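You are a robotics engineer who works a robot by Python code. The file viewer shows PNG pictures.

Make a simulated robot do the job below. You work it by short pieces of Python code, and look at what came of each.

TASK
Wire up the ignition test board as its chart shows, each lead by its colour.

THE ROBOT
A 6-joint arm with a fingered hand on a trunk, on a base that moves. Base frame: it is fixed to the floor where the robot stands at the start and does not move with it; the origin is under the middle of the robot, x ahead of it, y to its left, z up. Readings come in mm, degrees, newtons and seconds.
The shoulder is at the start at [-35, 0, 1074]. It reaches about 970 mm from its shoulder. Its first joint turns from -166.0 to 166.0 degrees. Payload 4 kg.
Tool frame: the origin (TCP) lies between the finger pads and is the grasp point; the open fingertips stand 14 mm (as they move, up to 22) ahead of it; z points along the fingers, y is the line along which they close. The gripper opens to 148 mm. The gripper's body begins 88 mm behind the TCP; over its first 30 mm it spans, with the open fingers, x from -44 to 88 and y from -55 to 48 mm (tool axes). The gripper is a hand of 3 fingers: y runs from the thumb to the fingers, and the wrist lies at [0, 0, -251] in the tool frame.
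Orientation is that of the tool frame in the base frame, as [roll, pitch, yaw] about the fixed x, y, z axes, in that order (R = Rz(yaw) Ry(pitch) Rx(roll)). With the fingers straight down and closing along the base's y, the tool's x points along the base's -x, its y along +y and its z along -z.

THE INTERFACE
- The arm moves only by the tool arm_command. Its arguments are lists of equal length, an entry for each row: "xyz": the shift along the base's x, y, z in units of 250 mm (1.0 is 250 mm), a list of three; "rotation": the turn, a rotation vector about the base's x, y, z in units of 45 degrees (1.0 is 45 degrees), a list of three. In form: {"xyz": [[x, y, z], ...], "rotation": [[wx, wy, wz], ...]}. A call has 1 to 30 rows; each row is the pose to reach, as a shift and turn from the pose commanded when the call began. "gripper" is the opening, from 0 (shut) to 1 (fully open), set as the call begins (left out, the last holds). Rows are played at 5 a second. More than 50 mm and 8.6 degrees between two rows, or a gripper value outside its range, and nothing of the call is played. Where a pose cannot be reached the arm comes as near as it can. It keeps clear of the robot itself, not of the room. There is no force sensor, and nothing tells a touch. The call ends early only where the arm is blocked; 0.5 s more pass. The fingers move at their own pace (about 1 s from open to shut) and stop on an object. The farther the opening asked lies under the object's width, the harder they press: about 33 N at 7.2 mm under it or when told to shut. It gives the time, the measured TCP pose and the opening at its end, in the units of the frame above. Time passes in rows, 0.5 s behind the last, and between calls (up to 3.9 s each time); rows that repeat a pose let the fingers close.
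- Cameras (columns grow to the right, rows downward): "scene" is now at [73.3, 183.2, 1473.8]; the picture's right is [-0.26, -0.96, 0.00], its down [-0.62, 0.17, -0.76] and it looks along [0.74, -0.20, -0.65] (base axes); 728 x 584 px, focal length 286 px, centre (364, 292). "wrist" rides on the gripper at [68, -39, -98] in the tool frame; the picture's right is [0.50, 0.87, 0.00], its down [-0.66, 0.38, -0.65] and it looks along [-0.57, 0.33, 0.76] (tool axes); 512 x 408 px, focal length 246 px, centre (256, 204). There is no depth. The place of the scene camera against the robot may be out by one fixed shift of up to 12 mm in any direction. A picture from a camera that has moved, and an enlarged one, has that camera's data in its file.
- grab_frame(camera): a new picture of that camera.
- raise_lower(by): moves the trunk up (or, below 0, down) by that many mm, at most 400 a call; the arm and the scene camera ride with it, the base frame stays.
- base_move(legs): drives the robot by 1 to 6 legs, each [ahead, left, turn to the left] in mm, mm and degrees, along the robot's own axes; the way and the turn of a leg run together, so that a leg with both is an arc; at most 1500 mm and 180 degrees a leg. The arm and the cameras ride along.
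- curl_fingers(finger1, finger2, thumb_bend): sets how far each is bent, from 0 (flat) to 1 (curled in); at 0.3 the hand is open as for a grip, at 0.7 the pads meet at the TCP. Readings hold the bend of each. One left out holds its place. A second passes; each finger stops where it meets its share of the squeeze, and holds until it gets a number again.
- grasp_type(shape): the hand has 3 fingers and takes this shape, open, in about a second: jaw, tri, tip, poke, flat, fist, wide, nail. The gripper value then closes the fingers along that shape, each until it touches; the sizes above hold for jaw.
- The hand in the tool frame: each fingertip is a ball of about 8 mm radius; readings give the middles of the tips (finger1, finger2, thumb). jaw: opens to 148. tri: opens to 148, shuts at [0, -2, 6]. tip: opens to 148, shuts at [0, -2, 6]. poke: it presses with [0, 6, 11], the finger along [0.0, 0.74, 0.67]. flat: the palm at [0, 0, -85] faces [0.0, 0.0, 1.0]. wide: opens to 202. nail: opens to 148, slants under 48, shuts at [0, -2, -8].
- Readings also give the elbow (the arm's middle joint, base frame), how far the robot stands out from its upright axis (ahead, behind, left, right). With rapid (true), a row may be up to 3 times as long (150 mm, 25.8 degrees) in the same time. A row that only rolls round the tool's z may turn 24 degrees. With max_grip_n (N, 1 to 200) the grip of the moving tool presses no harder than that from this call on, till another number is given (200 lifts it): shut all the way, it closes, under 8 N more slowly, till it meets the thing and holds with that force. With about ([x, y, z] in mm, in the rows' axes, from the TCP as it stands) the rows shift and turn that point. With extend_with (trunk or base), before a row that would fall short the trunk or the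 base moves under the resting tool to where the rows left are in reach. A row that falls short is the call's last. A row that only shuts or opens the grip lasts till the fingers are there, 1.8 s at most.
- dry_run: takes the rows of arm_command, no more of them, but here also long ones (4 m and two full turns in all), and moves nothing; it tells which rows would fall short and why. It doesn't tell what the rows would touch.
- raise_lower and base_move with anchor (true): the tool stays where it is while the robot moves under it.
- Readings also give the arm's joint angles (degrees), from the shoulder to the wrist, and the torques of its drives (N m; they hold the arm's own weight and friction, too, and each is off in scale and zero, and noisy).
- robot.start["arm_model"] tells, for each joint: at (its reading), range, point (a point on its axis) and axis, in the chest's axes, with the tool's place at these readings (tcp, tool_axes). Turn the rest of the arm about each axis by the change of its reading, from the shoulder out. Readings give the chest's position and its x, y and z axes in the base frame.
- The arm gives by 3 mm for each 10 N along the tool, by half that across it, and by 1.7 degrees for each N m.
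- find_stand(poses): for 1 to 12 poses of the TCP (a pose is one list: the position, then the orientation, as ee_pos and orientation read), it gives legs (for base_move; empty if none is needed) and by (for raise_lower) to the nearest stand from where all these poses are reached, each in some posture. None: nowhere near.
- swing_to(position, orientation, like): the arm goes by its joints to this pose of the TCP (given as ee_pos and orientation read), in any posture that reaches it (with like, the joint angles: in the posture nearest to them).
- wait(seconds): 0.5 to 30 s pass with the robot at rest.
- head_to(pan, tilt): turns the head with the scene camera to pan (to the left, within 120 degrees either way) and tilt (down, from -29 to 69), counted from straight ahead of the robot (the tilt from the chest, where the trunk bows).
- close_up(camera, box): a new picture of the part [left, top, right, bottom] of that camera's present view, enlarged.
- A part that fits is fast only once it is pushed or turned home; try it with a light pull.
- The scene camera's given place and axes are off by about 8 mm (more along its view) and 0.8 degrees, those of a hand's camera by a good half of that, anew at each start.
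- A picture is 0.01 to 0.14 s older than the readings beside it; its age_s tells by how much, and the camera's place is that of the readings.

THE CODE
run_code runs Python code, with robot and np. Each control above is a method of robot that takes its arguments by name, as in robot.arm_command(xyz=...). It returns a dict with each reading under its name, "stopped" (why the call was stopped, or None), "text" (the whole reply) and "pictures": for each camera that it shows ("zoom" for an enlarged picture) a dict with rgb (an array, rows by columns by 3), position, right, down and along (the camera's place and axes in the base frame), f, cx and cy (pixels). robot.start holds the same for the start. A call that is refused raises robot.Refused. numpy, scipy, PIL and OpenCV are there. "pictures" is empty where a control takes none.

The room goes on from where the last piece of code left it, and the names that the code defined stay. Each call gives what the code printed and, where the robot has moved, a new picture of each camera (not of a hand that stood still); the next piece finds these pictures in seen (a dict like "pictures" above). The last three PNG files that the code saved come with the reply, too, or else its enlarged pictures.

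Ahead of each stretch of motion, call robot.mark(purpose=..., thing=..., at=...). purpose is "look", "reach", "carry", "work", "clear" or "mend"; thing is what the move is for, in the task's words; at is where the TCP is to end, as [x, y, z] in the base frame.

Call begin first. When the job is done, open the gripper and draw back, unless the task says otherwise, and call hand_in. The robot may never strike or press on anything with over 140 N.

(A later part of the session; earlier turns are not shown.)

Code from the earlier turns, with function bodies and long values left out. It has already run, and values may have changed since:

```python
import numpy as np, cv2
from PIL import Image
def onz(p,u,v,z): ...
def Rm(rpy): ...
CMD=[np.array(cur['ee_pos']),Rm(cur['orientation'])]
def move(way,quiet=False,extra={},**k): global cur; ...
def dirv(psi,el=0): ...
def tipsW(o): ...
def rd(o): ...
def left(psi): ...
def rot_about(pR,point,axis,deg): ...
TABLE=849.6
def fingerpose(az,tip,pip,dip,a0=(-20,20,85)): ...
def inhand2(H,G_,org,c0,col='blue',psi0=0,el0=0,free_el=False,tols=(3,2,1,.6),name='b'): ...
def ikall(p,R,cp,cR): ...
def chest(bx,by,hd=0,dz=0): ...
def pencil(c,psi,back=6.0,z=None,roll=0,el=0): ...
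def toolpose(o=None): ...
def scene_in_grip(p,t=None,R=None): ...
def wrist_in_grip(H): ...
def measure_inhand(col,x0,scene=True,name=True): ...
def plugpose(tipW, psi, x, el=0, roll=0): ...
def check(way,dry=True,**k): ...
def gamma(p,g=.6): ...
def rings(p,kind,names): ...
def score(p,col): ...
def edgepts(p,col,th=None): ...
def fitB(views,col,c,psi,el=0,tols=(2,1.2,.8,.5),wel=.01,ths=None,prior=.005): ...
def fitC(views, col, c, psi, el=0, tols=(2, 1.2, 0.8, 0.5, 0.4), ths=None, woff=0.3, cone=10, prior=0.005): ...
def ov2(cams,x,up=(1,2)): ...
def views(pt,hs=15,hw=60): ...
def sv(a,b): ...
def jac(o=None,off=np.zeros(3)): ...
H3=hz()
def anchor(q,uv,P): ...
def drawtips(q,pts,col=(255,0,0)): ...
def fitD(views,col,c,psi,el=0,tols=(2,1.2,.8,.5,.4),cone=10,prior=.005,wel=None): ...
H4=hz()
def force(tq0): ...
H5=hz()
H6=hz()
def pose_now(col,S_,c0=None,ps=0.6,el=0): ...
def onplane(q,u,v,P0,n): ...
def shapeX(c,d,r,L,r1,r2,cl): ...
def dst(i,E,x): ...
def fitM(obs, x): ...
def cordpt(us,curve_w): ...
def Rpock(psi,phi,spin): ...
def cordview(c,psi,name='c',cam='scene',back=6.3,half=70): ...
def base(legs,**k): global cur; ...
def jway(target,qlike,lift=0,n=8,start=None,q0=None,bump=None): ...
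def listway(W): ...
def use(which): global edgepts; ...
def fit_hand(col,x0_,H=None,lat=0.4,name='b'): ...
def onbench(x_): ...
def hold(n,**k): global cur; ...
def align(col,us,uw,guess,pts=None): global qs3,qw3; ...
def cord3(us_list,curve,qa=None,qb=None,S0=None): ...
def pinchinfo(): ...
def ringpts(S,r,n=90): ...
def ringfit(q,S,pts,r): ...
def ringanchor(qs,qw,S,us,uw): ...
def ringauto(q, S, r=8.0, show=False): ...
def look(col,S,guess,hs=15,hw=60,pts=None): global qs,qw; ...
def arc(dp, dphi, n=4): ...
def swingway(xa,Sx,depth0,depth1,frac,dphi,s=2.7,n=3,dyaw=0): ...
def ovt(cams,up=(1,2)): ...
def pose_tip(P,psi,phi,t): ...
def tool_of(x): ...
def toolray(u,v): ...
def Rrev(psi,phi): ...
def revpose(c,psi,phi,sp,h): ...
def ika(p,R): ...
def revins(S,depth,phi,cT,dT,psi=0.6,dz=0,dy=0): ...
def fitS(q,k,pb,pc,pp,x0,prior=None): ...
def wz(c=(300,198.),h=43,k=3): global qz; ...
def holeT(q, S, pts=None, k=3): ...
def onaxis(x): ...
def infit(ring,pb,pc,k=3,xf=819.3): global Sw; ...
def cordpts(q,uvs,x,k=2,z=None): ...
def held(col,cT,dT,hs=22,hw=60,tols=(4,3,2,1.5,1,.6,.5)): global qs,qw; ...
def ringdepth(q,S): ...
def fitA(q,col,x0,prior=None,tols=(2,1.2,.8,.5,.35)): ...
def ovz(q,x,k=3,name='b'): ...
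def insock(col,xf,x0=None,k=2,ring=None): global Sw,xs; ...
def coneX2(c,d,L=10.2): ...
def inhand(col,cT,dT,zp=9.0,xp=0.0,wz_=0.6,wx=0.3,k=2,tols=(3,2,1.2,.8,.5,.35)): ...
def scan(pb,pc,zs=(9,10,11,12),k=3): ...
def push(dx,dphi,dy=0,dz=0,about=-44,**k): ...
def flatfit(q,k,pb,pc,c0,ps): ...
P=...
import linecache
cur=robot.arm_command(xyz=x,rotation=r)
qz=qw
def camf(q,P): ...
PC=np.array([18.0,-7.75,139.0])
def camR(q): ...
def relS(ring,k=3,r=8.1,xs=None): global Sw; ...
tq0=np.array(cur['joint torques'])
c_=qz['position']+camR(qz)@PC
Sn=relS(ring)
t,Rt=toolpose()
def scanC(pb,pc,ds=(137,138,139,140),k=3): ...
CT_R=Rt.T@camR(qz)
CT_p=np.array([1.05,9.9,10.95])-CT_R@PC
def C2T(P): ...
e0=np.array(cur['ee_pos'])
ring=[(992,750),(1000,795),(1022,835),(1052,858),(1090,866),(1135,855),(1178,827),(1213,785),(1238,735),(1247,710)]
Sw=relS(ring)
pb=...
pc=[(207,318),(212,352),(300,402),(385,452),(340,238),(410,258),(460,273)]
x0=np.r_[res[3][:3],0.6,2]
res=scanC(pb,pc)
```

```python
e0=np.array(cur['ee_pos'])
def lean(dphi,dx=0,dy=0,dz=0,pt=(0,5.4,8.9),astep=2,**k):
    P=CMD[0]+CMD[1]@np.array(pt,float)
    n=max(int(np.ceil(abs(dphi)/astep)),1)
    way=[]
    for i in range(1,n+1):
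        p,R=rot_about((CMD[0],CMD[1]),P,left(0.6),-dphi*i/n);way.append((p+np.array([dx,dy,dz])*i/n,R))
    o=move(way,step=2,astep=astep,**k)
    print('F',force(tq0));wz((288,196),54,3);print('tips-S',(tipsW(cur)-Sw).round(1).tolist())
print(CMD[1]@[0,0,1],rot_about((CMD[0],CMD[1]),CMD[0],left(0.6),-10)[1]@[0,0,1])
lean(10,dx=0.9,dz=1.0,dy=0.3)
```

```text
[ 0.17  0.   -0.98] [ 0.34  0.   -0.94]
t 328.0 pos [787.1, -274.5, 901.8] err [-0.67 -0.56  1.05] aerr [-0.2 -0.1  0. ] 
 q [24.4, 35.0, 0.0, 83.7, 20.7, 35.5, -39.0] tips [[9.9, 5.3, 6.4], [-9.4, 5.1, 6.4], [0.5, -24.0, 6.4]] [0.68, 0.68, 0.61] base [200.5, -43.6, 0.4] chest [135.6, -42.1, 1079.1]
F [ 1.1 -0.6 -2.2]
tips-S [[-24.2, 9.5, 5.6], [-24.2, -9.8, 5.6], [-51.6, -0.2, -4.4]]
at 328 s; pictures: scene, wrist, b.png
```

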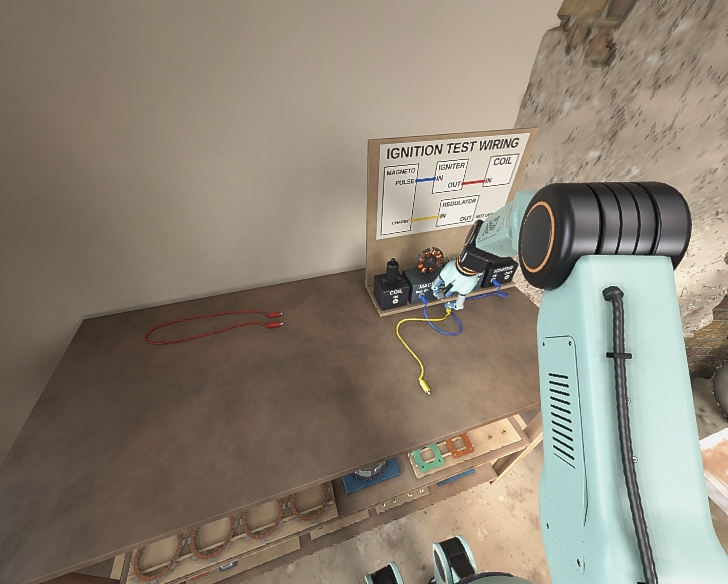

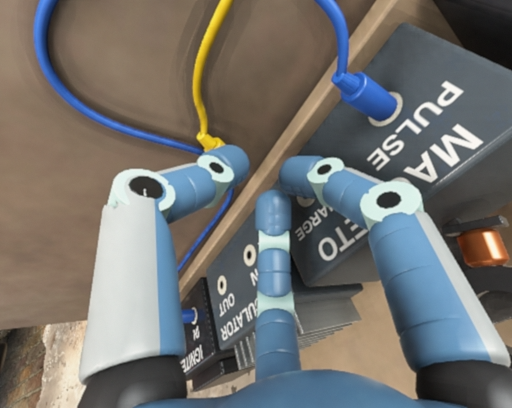

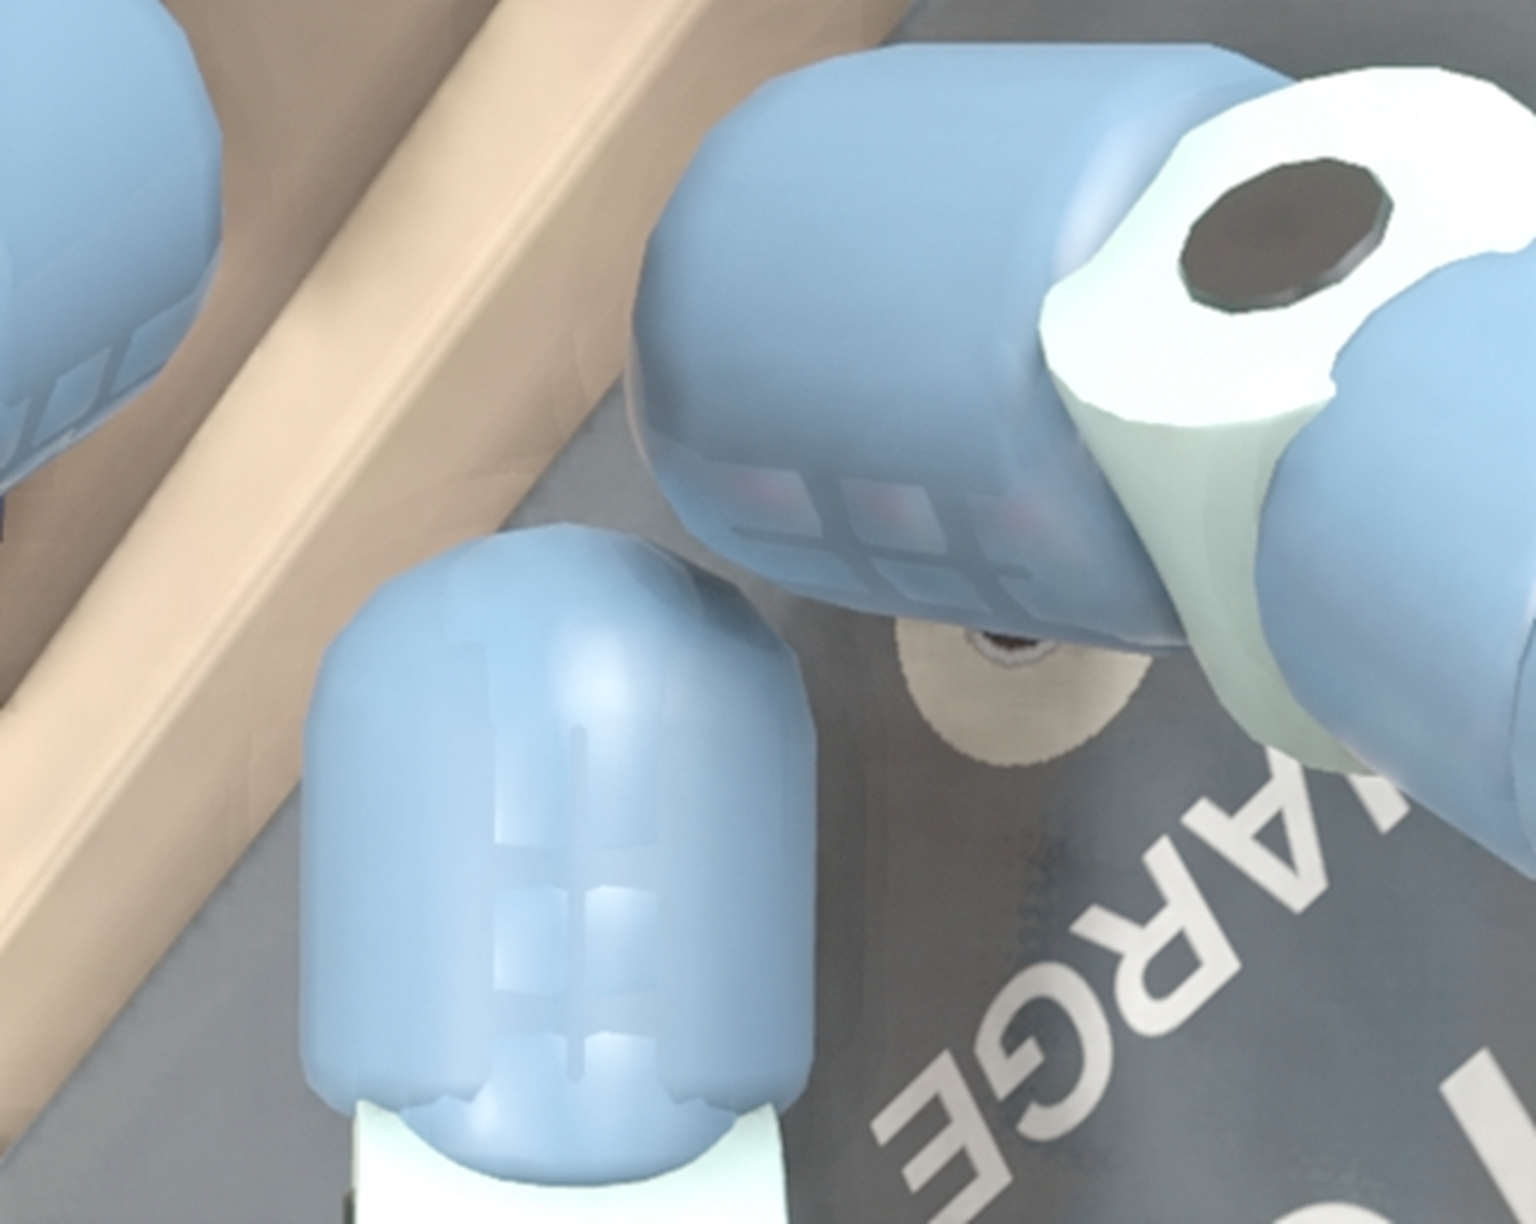

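```python
ks=sorted([k for k in linecache.cache if k.startswith('code')],key=lambda s:int(s[4:]))
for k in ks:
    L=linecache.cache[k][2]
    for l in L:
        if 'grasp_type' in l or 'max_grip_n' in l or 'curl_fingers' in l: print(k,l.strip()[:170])
qs,qw=views(np.array([775,-275,856.]),hs=30,hw=110); sv(qs,qw)
```

```text
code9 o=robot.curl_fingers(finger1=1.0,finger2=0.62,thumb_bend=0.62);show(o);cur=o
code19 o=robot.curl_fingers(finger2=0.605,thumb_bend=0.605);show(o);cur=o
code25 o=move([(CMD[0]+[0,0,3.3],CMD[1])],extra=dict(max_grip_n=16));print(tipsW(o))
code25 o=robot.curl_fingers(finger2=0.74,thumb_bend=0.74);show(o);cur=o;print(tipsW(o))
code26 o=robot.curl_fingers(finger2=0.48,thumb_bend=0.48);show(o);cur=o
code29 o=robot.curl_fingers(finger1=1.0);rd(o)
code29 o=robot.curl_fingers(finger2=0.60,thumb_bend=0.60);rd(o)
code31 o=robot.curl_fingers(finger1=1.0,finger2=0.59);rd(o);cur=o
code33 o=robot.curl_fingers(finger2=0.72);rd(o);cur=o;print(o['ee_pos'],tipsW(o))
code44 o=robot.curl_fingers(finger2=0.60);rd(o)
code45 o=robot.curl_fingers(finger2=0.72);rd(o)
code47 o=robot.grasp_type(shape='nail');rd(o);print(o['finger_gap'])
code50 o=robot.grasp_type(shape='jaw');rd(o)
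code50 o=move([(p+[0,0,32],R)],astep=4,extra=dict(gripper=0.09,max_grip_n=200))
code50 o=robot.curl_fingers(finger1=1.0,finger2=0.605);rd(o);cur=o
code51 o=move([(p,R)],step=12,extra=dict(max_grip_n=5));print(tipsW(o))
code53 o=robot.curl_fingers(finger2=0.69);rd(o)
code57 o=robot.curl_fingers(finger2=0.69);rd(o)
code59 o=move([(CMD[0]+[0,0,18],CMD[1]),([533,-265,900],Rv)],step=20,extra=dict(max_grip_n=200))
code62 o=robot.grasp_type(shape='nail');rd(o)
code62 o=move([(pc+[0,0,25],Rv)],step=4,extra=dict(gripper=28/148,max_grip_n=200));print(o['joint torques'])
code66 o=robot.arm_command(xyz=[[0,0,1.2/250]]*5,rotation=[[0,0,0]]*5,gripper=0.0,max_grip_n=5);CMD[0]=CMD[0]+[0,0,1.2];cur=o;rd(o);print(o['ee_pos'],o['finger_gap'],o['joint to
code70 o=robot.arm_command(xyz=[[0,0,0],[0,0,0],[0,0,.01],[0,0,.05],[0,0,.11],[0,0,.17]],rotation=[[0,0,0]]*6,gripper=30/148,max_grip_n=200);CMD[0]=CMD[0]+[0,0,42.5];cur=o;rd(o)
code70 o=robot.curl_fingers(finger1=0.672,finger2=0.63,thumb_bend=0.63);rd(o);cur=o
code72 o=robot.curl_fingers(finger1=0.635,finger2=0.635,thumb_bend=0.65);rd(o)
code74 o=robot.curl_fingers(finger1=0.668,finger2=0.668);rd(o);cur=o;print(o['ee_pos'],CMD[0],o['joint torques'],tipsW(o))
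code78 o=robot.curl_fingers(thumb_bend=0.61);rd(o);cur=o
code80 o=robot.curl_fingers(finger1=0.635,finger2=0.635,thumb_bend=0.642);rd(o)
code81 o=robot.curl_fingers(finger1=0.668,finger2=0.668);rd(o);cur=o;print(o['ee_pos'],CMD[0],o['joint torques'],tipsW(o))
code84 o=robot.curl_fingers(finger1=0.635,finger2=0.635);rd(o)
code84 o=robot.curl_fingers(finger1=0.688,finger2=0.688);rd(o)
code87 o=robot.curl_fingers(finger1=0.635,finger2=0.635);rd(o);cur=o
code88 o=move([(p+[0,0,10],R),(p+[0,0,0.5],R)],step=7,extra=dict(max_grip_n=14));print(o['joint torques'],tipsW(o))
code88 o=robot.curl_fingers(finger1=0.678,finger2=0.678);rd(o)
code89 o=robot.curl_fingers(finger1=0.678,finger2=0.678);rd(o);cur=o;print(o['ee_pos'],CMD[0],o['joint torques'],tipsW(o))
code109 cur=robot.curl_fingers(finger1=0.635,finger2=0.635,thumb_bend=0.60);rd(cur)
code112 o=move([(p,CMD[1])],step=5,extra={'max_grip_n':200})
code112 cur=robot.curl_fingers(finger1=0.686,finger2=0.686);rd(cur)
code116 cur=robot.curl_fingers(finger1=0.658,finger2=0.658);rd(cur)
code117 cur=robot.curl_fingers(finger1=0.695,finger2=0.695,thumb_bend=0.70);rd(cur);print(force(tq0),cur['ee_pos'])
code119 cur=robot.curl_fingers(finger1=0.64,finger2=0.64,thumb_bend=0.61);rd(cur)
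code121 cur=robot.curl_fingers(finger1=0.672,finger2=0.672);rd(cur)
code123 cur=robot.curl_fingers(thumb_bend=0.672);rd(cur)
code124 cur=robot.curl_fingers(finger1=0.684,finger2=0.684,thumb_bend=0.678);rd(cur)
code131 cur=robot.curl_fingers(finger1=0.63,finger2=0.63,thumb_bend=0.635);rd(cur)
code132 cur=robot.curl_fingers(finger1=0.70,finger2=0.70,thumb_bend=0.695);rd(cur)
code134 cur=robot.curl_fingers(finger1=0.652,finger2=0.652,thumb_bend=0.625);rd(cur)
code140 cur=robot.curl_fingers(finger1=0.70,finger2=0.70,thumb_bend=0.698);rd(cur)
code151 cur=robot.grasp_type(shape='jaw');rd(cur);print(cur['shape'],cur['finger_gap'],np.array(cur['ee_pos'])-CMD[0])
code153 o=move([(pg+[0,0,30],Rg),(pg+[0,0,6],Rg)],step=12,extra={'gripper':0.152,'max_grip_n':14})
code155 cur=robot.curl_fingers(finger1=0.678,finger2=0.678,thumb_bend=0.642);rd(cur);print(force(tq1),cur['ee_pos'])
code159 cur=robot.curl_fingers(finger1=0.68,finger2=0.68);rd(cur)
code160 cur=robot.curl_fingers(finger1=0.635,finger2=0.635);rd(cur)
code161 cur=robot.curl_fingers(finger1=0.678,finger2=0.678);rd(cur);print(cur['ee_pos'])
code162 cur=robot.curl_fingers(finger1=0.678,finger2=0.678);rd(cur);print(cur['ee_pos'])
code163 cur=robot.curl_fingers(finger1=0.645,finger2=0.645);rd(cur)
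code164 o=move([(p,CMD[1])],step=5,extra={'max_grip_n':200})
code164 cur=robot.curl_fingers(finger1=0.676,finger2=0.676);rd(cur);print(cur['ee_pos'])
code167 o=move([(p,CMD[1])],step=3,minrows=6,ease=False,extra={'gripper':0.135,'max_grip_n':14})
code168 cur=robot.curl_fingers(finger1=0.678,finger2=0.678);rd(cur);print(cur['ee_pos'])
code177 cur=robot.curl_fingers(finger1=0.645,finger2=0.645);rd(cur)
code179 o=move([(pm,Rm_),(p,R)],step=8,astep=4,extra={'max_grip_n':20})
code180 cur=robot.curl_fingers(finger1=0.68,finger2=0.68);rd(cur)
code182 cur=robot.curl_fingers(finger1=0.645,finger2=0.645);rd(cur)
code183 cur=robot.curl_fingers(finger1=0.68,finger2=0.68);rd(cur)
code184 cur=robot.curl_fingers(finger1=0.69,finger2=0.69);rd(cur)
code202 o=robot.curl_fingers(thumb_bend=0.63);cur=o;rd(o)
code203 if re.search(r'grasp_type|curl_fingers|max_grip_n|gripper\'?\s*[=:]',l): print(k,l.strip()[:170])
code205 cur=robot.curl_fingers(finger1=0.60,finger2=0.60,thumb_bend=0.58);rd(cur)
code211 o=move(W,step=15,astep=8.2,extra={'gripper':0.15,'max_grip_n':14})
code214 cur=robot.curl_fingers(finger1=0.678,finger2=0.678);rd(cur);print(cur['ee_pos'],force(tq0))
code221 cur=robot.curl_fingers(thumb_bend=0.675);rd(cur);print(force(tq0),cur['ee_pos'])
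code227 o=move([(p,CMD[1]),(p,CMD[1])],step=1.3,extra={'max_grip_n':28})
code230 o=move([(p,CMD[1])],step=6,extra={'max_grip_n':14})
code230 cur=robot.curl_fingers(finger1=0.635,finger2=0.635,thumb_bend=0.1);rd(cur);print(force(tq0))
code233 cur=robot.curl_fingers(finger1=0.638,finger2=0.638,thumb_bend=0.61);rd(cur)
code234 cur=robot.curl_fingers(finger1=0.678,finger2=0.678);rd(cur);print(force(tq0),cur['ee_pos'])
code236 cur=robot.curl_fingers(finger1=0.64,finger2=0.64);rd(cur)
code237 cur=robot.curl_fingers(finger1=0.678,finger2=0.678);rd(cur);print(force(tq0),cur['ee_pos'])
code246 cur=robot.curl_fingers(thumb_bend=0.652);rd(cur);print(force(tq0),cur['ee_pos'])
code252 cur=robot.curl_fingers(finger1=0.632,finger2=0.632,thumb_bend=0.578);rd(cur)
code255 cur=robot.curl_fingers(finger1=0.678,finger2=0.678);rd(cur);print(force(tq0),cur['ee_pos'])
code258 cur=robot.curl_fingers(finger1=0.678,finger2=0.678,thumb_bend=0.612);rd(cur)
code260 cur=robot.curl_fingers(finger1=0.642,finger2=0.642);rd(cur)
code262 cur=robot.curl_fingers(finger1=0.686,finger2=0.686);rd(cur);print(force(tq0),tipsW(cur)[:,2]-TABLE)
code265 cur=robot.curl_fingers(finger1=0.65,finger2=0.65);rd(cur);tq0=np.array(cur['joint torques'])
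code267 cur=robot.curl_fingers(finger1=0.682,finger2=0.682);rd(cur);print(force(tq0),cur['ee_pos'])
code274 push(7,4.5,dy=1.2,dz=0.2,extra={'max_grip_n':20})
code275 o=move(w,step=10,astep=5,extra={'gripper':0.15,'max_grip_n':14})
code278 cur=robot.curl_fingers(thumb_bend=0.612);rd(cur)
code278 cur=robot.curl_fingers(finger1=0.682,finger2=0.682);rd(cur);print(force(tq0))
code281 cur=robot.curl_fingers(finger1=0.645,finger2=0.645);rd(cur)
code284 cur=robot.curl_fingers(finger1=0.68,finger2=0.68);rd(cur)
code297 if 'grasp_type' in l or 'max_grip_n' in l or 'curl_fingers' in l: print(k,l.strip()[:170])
at 328 s; pictures: a.png, b.png
```

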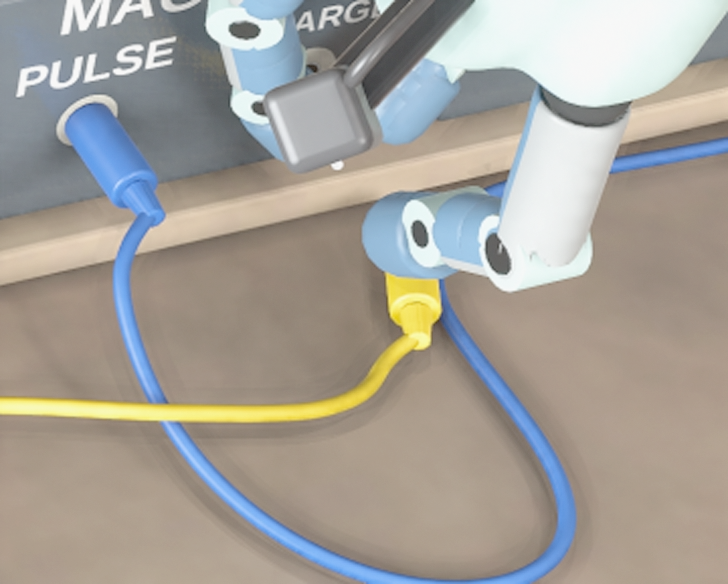

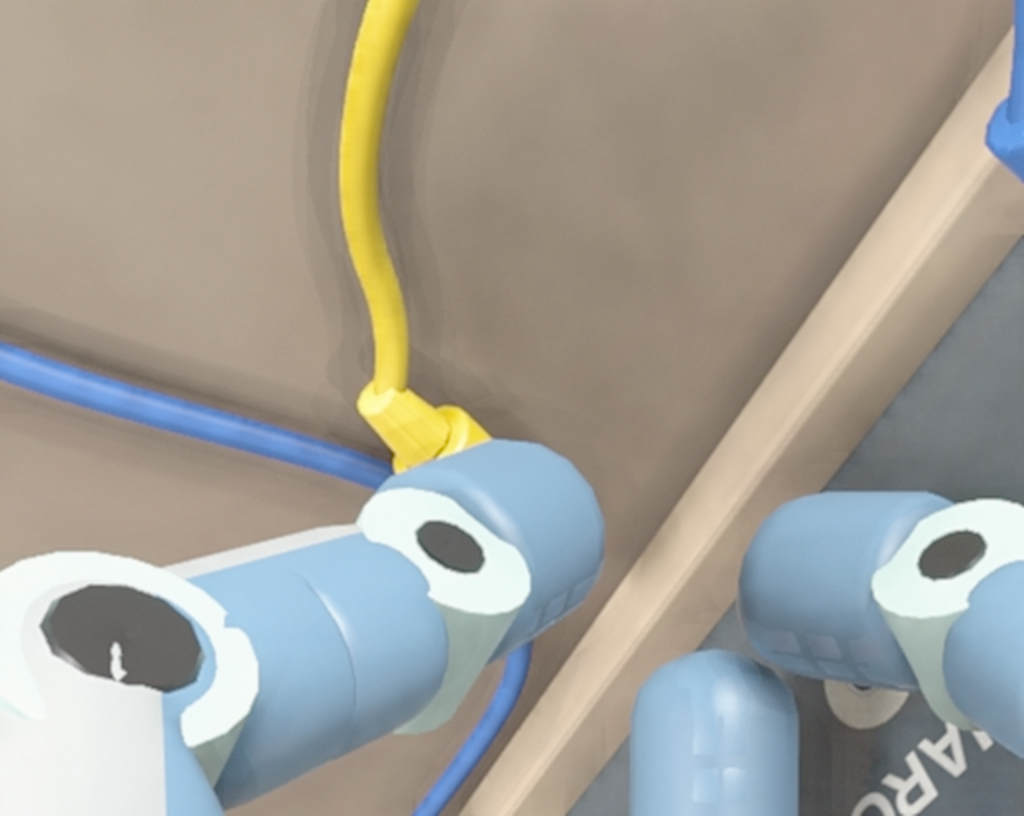

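```python
ims=[gamma(H) for H in (H3,H4,H5,H6)]
Image.fromarray(np.vstack([np.hstack(ims[:2]),np.hstack(ims[2:])])).resize((1536,1224),Image.LANCZOS).save('b.png')
Image.fromarray(gamma(P['s6h'])).save('a.png') if isinstance(P,dict) else print(type(P))
print([k for k in cur if k not in('text','pictures')]);print(cur['text'])
print(robot.start['text'][:3000])
```

```text
<class 'numpy.ndarray'>
['stopped', 'time', 'ee_pos', 'orientation', 'finger_gap', 'shape', 'bend', 'fingertips', 'joint angles', 'joint torques', 'elbow', "joints allow a turn about the tool's z of", 'trunk travel left (down, up)', 'robot x, y, heading', 'stands out', 'chest position', 'chest axes', 'head pan, tilt']
time: 328.0
ee_pos: [787.1, -274.5, 901.8]
orientation: [159.9, 0.2, 90.6]
finger_gap: 16.3
shape: fingers
bend: [0.68, 0.68, 0.61]
fingertips: [[9.9, 5.3, 6.4], [-9.4, 5.1, 6.4], [0.5, -24.0, 6.4]]
joint angles: [24.4, 35.0, 0.0, 83.7, 20.7, 35.5, -39.0]
joint torques: [1.69, -27.52, 0.45, -5.65, 0.18, -0.28, -0.03]
elbow: [434.1, -144.3, 1315.1]
joints allow a turn about the tool's z of: [210.0, -130.0]
trunk travel left (down, up): [-226.0, 91.0]
robot x, y, heading: [200.5, -43.6, 0.4]
stands out: [610.0, 302.0, 356.0, 294.0]
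chest position: [135.6, -42.1, 1079.1]
chest axes: [[0.9858, 0.0045, -0.168], [-0.0046, 1.0, 0.0], [0.168, 0.0008, 0.9858]]
head pan, tilt: [-17.9, 42.0]
time: 0.0
ee_pos: [338.9, -73.3, 1371.9]
orientation: [-180.0, 0.1, -179.9]
finger_gap: 147.9
shape: jaw
bend: [0.3, 0.3, 0.3]
fingertips: [[71.8, 41.2, 6.4], [-71.6, 41.2, 6.2], [-0.6, -81.2, 6.3]]
joint angles: [14.9, -2.6, 0.0, 57.9, 2.7, 115.2, -103.5]
joint torques: [0.27, -12.94, 0.33, -5.42, -0.12, -0.04, 0.05]
elbow: [46.3, -7.4, 1441.4]
trunk travel left (down, up): [-226.0, 91.0]
robot x, y, heading: [2.6, 1.1, 0.0]
stands out: [420.0, 302.0, 354.0, 260.0]
chest position: [-64.2, 0.6, 1078.2]
chest axes: [[0.9858, 0.0, -0.168], [0.0, 1.0, 0.0], [0.168, 0.0, 0.9858]]
head pan, tilt: [-15.2, 40.3]
at 328 s; pictures: b.png
```

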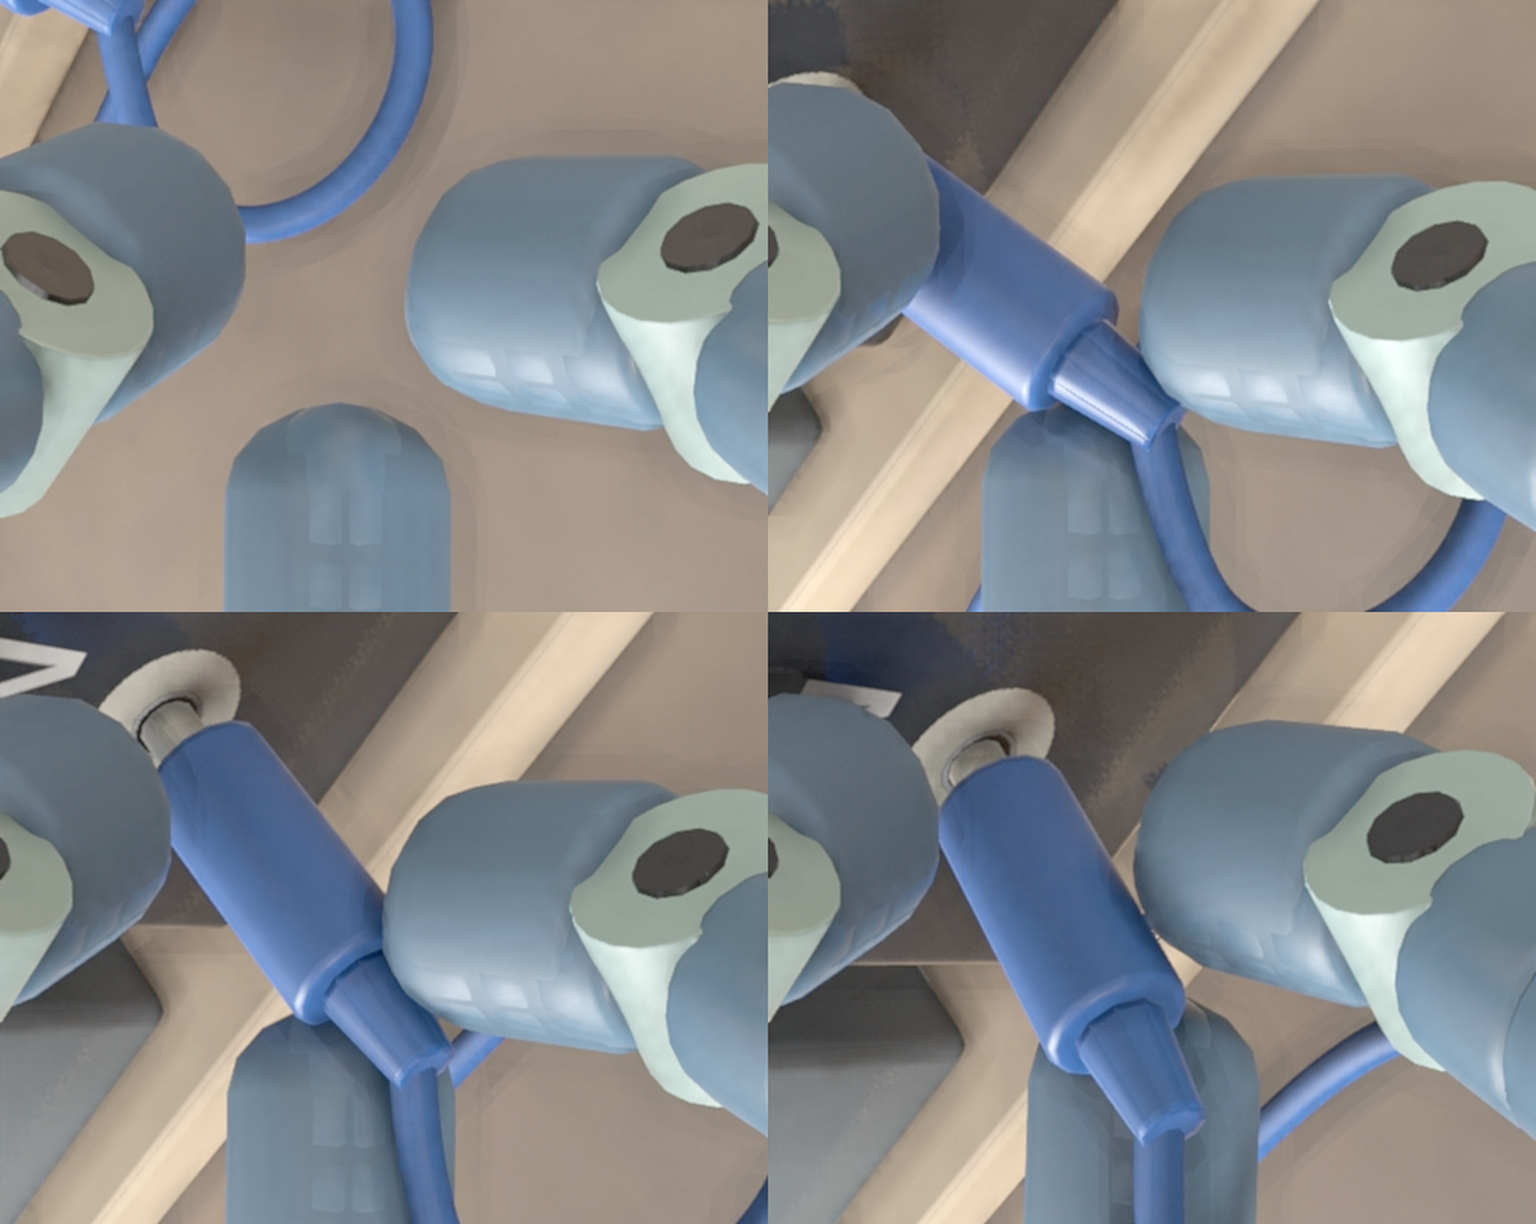

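```python
robot.mark(purpose='mend',thing='yellow plug',at=[742,-274,915])
o=move([(CMD[0]+[-18,0,4],CMD[1]),([742,-274,918],Rrev(-4,12))],step=16,astep=5,extra={'max_grip_n':14})
cur=robot.grasp_type(shape='nail');rd(cur)
o=move([([746,-274,908],Rrev(-4,12))],step=2.5,extra={'gripper':46/148});rd(cur);print(cur['finger_gap'])
```

```text
t 329.3 pos [741.7, -273.5, 917.9] err [-0.3  0.5 -0.1] aerr [-0.1   0.01  0.  ] 
 q [24.7, 31.1, 0.0, 86.1, 11.7, 43.1, -27.5] tips [[9.9, 5.3, 6.4], [-9.4, 5.1, 6.4], [0.5, -24.0, 6.4]] [0.68, 0.68, 0.61] base [200.5, -43.6, 0.4] chest [135.6, -42.1, 1079.1]
330.2 [0.31, 0.31, 0.31] [[69.5, 40.5, 6.5], [-69.6, 39.9, 7.1], [0.7, -82.1, 6.9]]
t 331.9 pos [745.9, -274.6, 908.9] err [-0.1 -0.6  0.9] aerr [-0.1   0.01  0.  ] 
 q [24.5, 32.3, 0.0, 85.6, 11.7, 42.4, -27.5] tips [[27.7, 15.6, -6.8], [-28.2, 15.5, -7.1], [0.2, -36.2, -1.9]] [0.61, 0.6, 0.45] base [200.5, -43.6, 0.4] chest [135.6, -42.1, 1079.1]
331.9 [0.61, 0.6, 0.45] [[27.7, 15.6, -6.8], [-28.2, 15.5, -7.1], [0.2, -36.2, -1.9]]
55.7
at 332 s; pictures: scene, wrist
```

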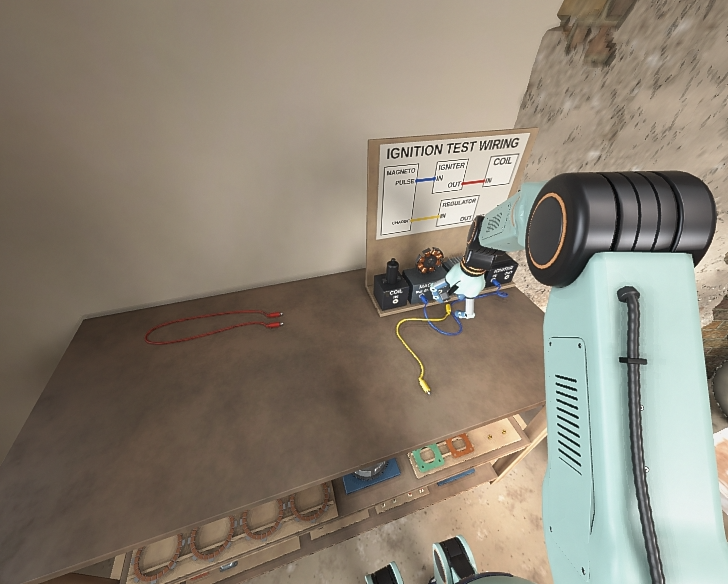

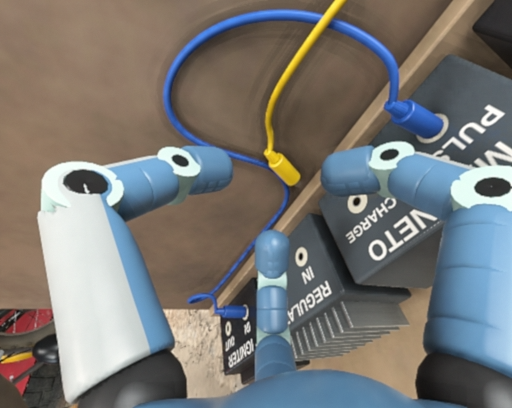

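```python
qs,qw=views(np.array([772,-280,856.]),hs=24,hw=90); sv(qs,qw)
g=robot.grab_frame(camera='wrist');print(g['text'][:600])
```

```text
taken
at 332 s; pictures: a.png, b.png
```

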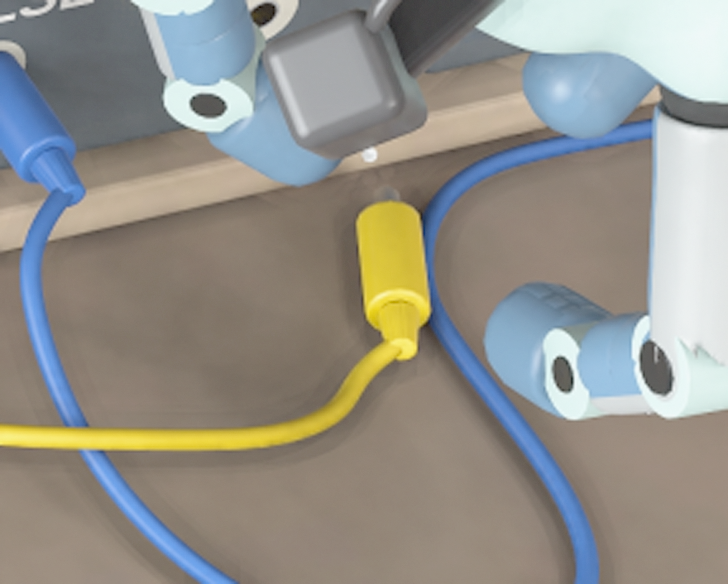

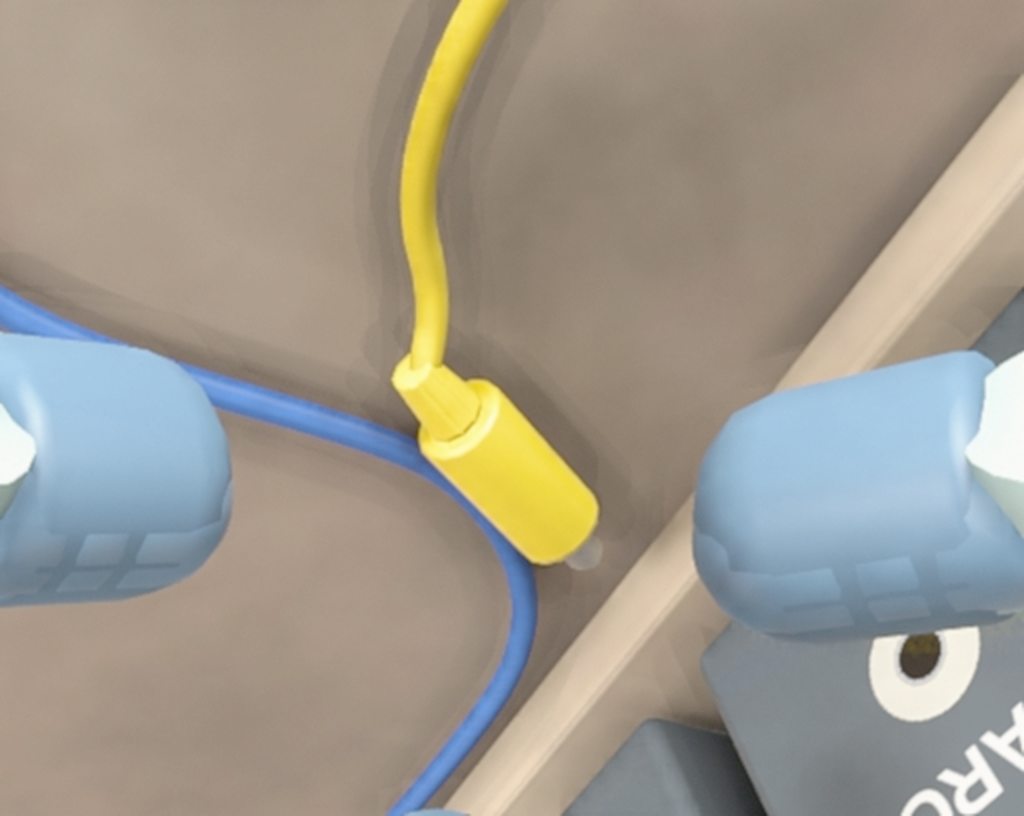

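```python
pb=[(420,440),(424,456),(460,493),(500,533),(530,560),(550,563),(578,549),(596,522),(597,503),(560,456),(520,412),(492,383),(478,380)]
pc=[(392,378),(396,390),(412,412),(445,366),(462,379)]
x=flatfit(qw,2,pb,pc,[775,-285],-25);xp=x.copy()
for uv in [(220,390),(300,417),(380,442),(430,466),(480,515),(515,565),(524,610),(510,670)]:
    P_=onz(qw,uv[0]/2,uv[1]/2,852);print(P_.round(1),'along',((P_-x[:3])@dirv(x[3])).round(1),'left',((P_-x[:3])@left(x[3])).round(1))
r=fitD([qs],'yellow',x[:3],x[3],0,wel=1);print('scene',r)
robot.mark(purpose='reach',thing='yellow plug',at=[765,-280,866])
cur=robot.curl_fingers(finger1=0.635,finger2=0.635);rd(cur)
```

```text
[ 777.69 -289.32  856.08  -25.2    -0.01] 0.2
plug in tool [-12.37  21.04  58.49] [-0.36  0.91  0.19] tip above bench 6.479511708164182
[ 737.5 -292.7  852. ] along -34.9 left -20.2
[ 748.7 -293.   852. ] along -24.6 left -15.6
[ 760.5 -293.   852. ] along -14.0 left -10.6
[ 768.9 -294.2  852. ] along -5.9 left -8.2
[ 780.1 -299.4  852. ] along 6.5 left -8.1
[ 790.2 -306.   852. ] along 18.4 left -9.7
[ 796.5 -313.4  852. ] along 27.3 left -13.8
[ 801.6 -325.5  852. ] along 37.0 left -22.6
scene (array([ 770.85, -284.18,  862.75,  -25.16,    0.02]), 0.09, [356])
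333.5 [0.7, 0.69, 0.5] [[13.1, 7.9, -2.6], [-14.9, 8.0, -1.9], [-0.3, -31.2, -8.3]]
at 333 s; pictures: scene, wrist
```

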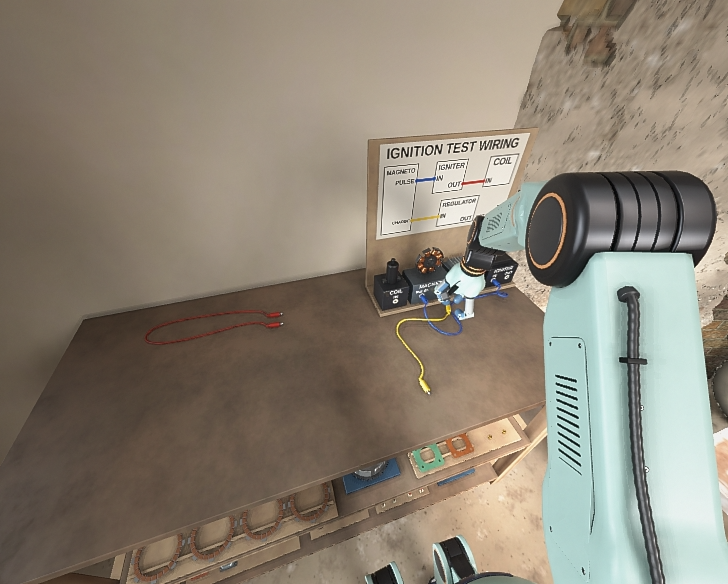

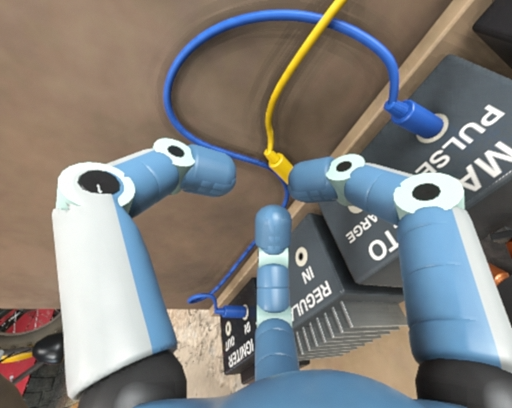

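```python
c=xp[:2].copy();ps=-20
p,R=revpose(c,ps,12,-4,22)
o=move([(p,R)],step=10,astep=5);rd(cur)
print(tipsW(cur)-[0,0,TABLE])
qs,qw=views(np.array([772,-286,856.]),hs=22,hw=70); sv(qs,qw)
```

```text
t 335.0 pos [766.1, -284.8, 875.6] err [ 0.42  0.15 -0.27] aerr [ 0.  -0.  -0.1] 
 q [23.1, 37.7, 0.0, 81.3, 6.5, 40.3, -6.6] tips [[18.6, 9.6, 5.7], [-17.8, 9.8, 6.3], [-0.3, -31.2, -8.3]] [0.63, 0.63, 0.42] base [200.5, -43.6, 0.4] chest [135.7, -42.2, 1079.1]
335.0 [0.63, 0.63, 0.42] [[18.6, 9.6, 5.7], [-17.8, 9.8, 6.3], [-0.3, -31.2, -8.3]]
[[ 782.42 -270.97   22.42]
 [ 770.21 -305.26   21.88]
 [ 735.72 -274.     27.63]]
at 335 s; pictures: scene, wrist, a.png, b.png
```

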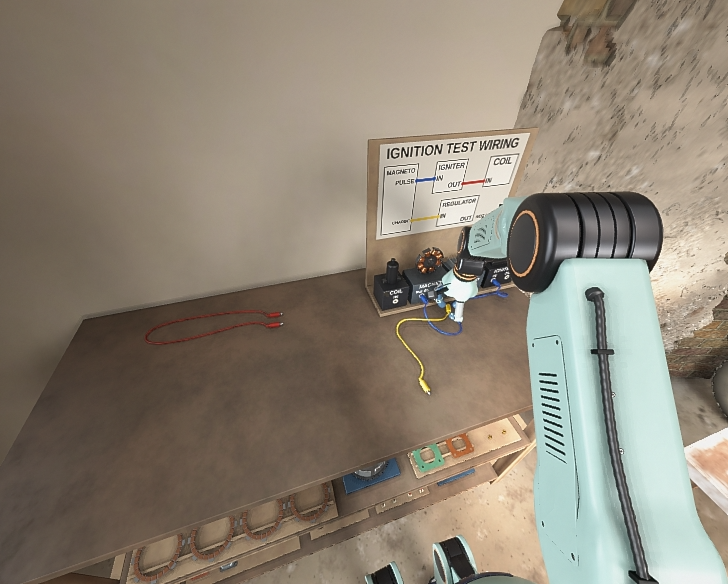

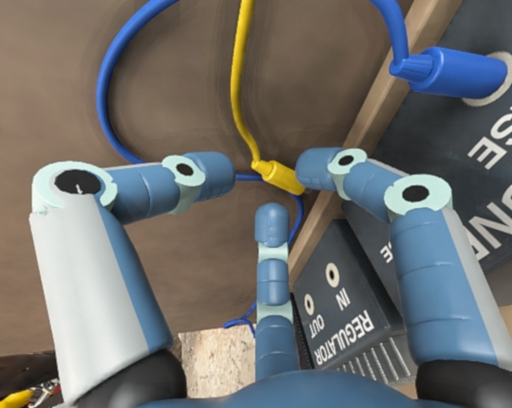

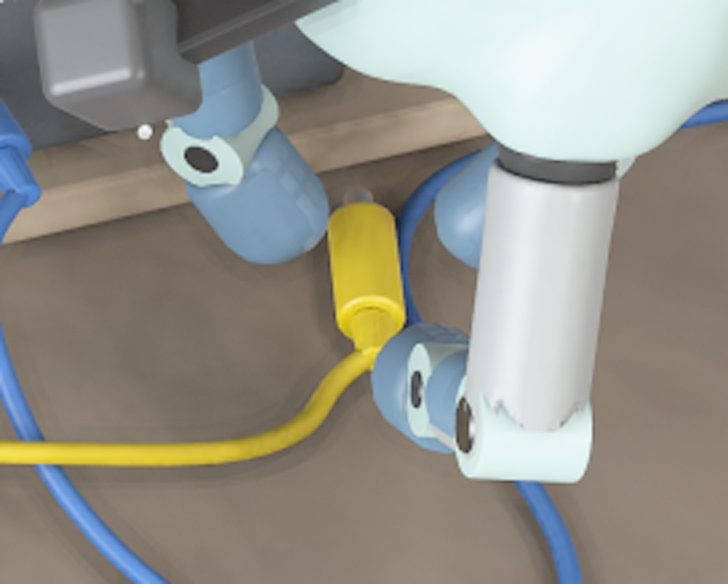

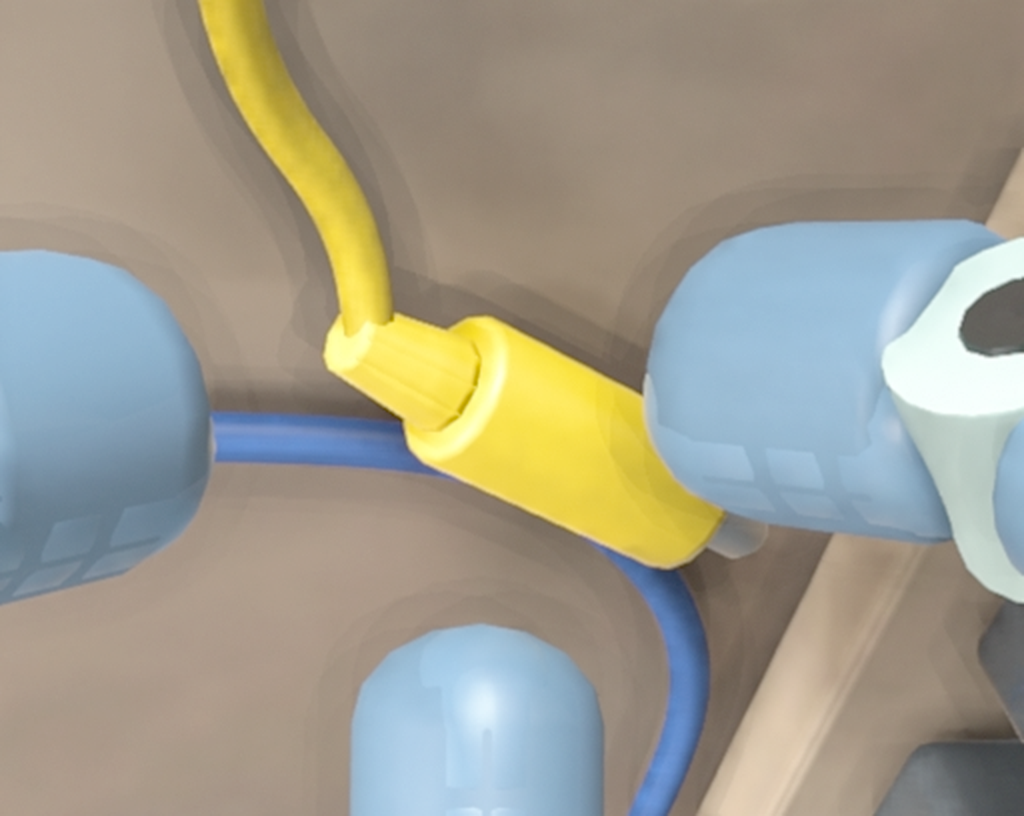

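```python
robot.mark(purpose='mend',thing='yellow plug',at=[765,-265,867])
pA,RA=revpose(c+[0,1.5],-20,12,-4.5,13.0)
pB,RB=revpose(c+[-0.5,21],-14,12,-4.5,13.0)
o=move([(pA,RA),(pA+[0,4,0],RA),(pB,RB)],step=4.5,astep=3)
tq0=np.array(cur['joint torques']);print(tipsW(cur)-[0,0,TABLE])
qs,qw=views(np.array([772,-272,856.]),hs=22,hw=70); sv(qs,qw)
```

```text
t 337.0 pos [765.1, -265.1, 867.3] err [0.79 0.   0.43] aerr [-0.22 -0.05  0.1 ] 
 q [21.7, 37.2, 0.0, 83.6, 7.8, 38.3, -12.6] tips [[18.6, 9.6, 5.7], [-17.8, 9.8, 6.3], [-0.3, -31.2, -8.3]] [0.63, 0.63, 0.43] base [200.5, -43.6, 0.4] chest [135.6, -42.1, 1079.1]
[[ 779.84 -249.6    14.07]
 [ 771.4  -285.01   13.66]
 [ 733.73 -257.64   19.28]]
at 337 s; pictures: scene, wrist, a.png, b.png
```

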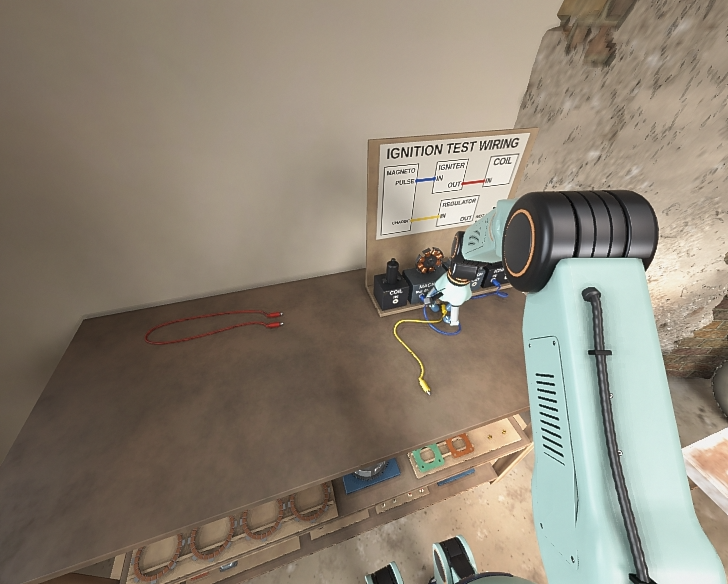

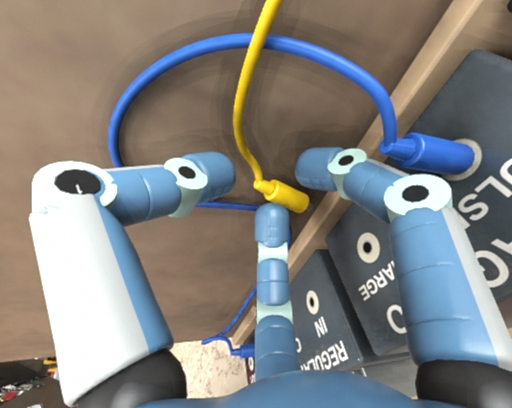

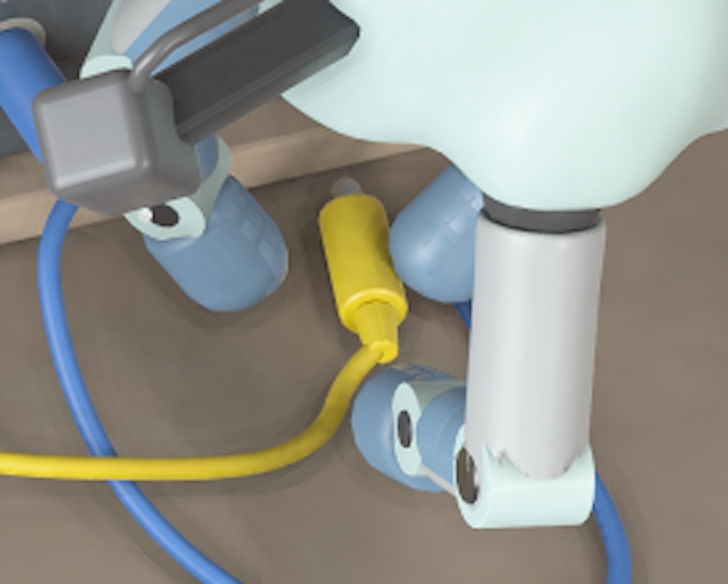

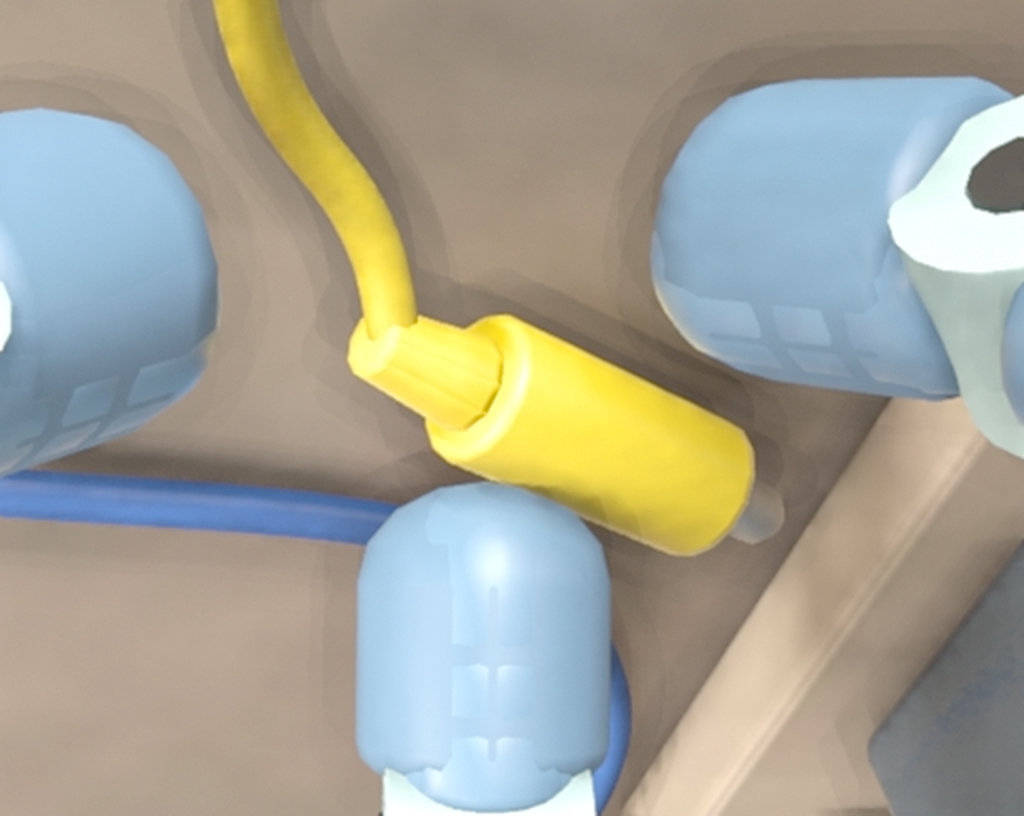

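```python
pb=[(427,428),(432,446),(452,464),(560,505),(620,531),(675,554),(700,553),(730,532),(750,495),(753,458),(740,428),(680,397),(600,357),(520,319),(495,315)]
pc=[(348,355),(354,372),(400,402),(422,316),(455,325)]
x=flatfit(qw,2,pb,pc,[776,-274],-17);xp=x.copy()
print(fitD([qw],'yellow',x[:3],x[3],0,tols=(1,.6,.4)))
for uv in [(100,497),(250,510),(370,524),(618,690),(612,770)]:
    P_=onz(qw,uv[0]/2,uv[1]/2,852);print(P_.round(1),'along',((P_-x[:3])@dirv(x[3])).round(1),'left',((P_-x[:3])@left(x[3])).round(1))
t,Rt=toolpose();print('cam in tool',Rt.T@(qw['position']-t),'ref',CT_p);print('C2T',CT_p+CT_R@camf(qw,x[:3]))
```

```text
[ 780.18 -274.37  856.09  -19.57    0.01] 0.14
plug in tool [-5.33 14.14 14.52] [-0.1   0.97  0.21] tip above bench 6.491566970630629
(array([ 780.02, -274.22,  855.98,  -18.97,    0.52]), 0.14, [431])
[ 742.7 -289.8  852. ] along -30.2 left -27.1
[ 755.5 -290.   852. ] along -18.0 left -22.9
[ 766.5 -290.5  852. ] along -7.5 left -19.8
[ 799.6 -311.6  852. ] along 30.8 left -28.6
[ 804.7 -325.1  852. ] along 40.1 left -39.6
cam in tool [  65.32  -48.66 -100.23] ref [ 65.08 -48.09 -99.69]
C2T [-5.63 14.57 15.09]
at 337 s; pictures: none, as the robot has not moved
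```

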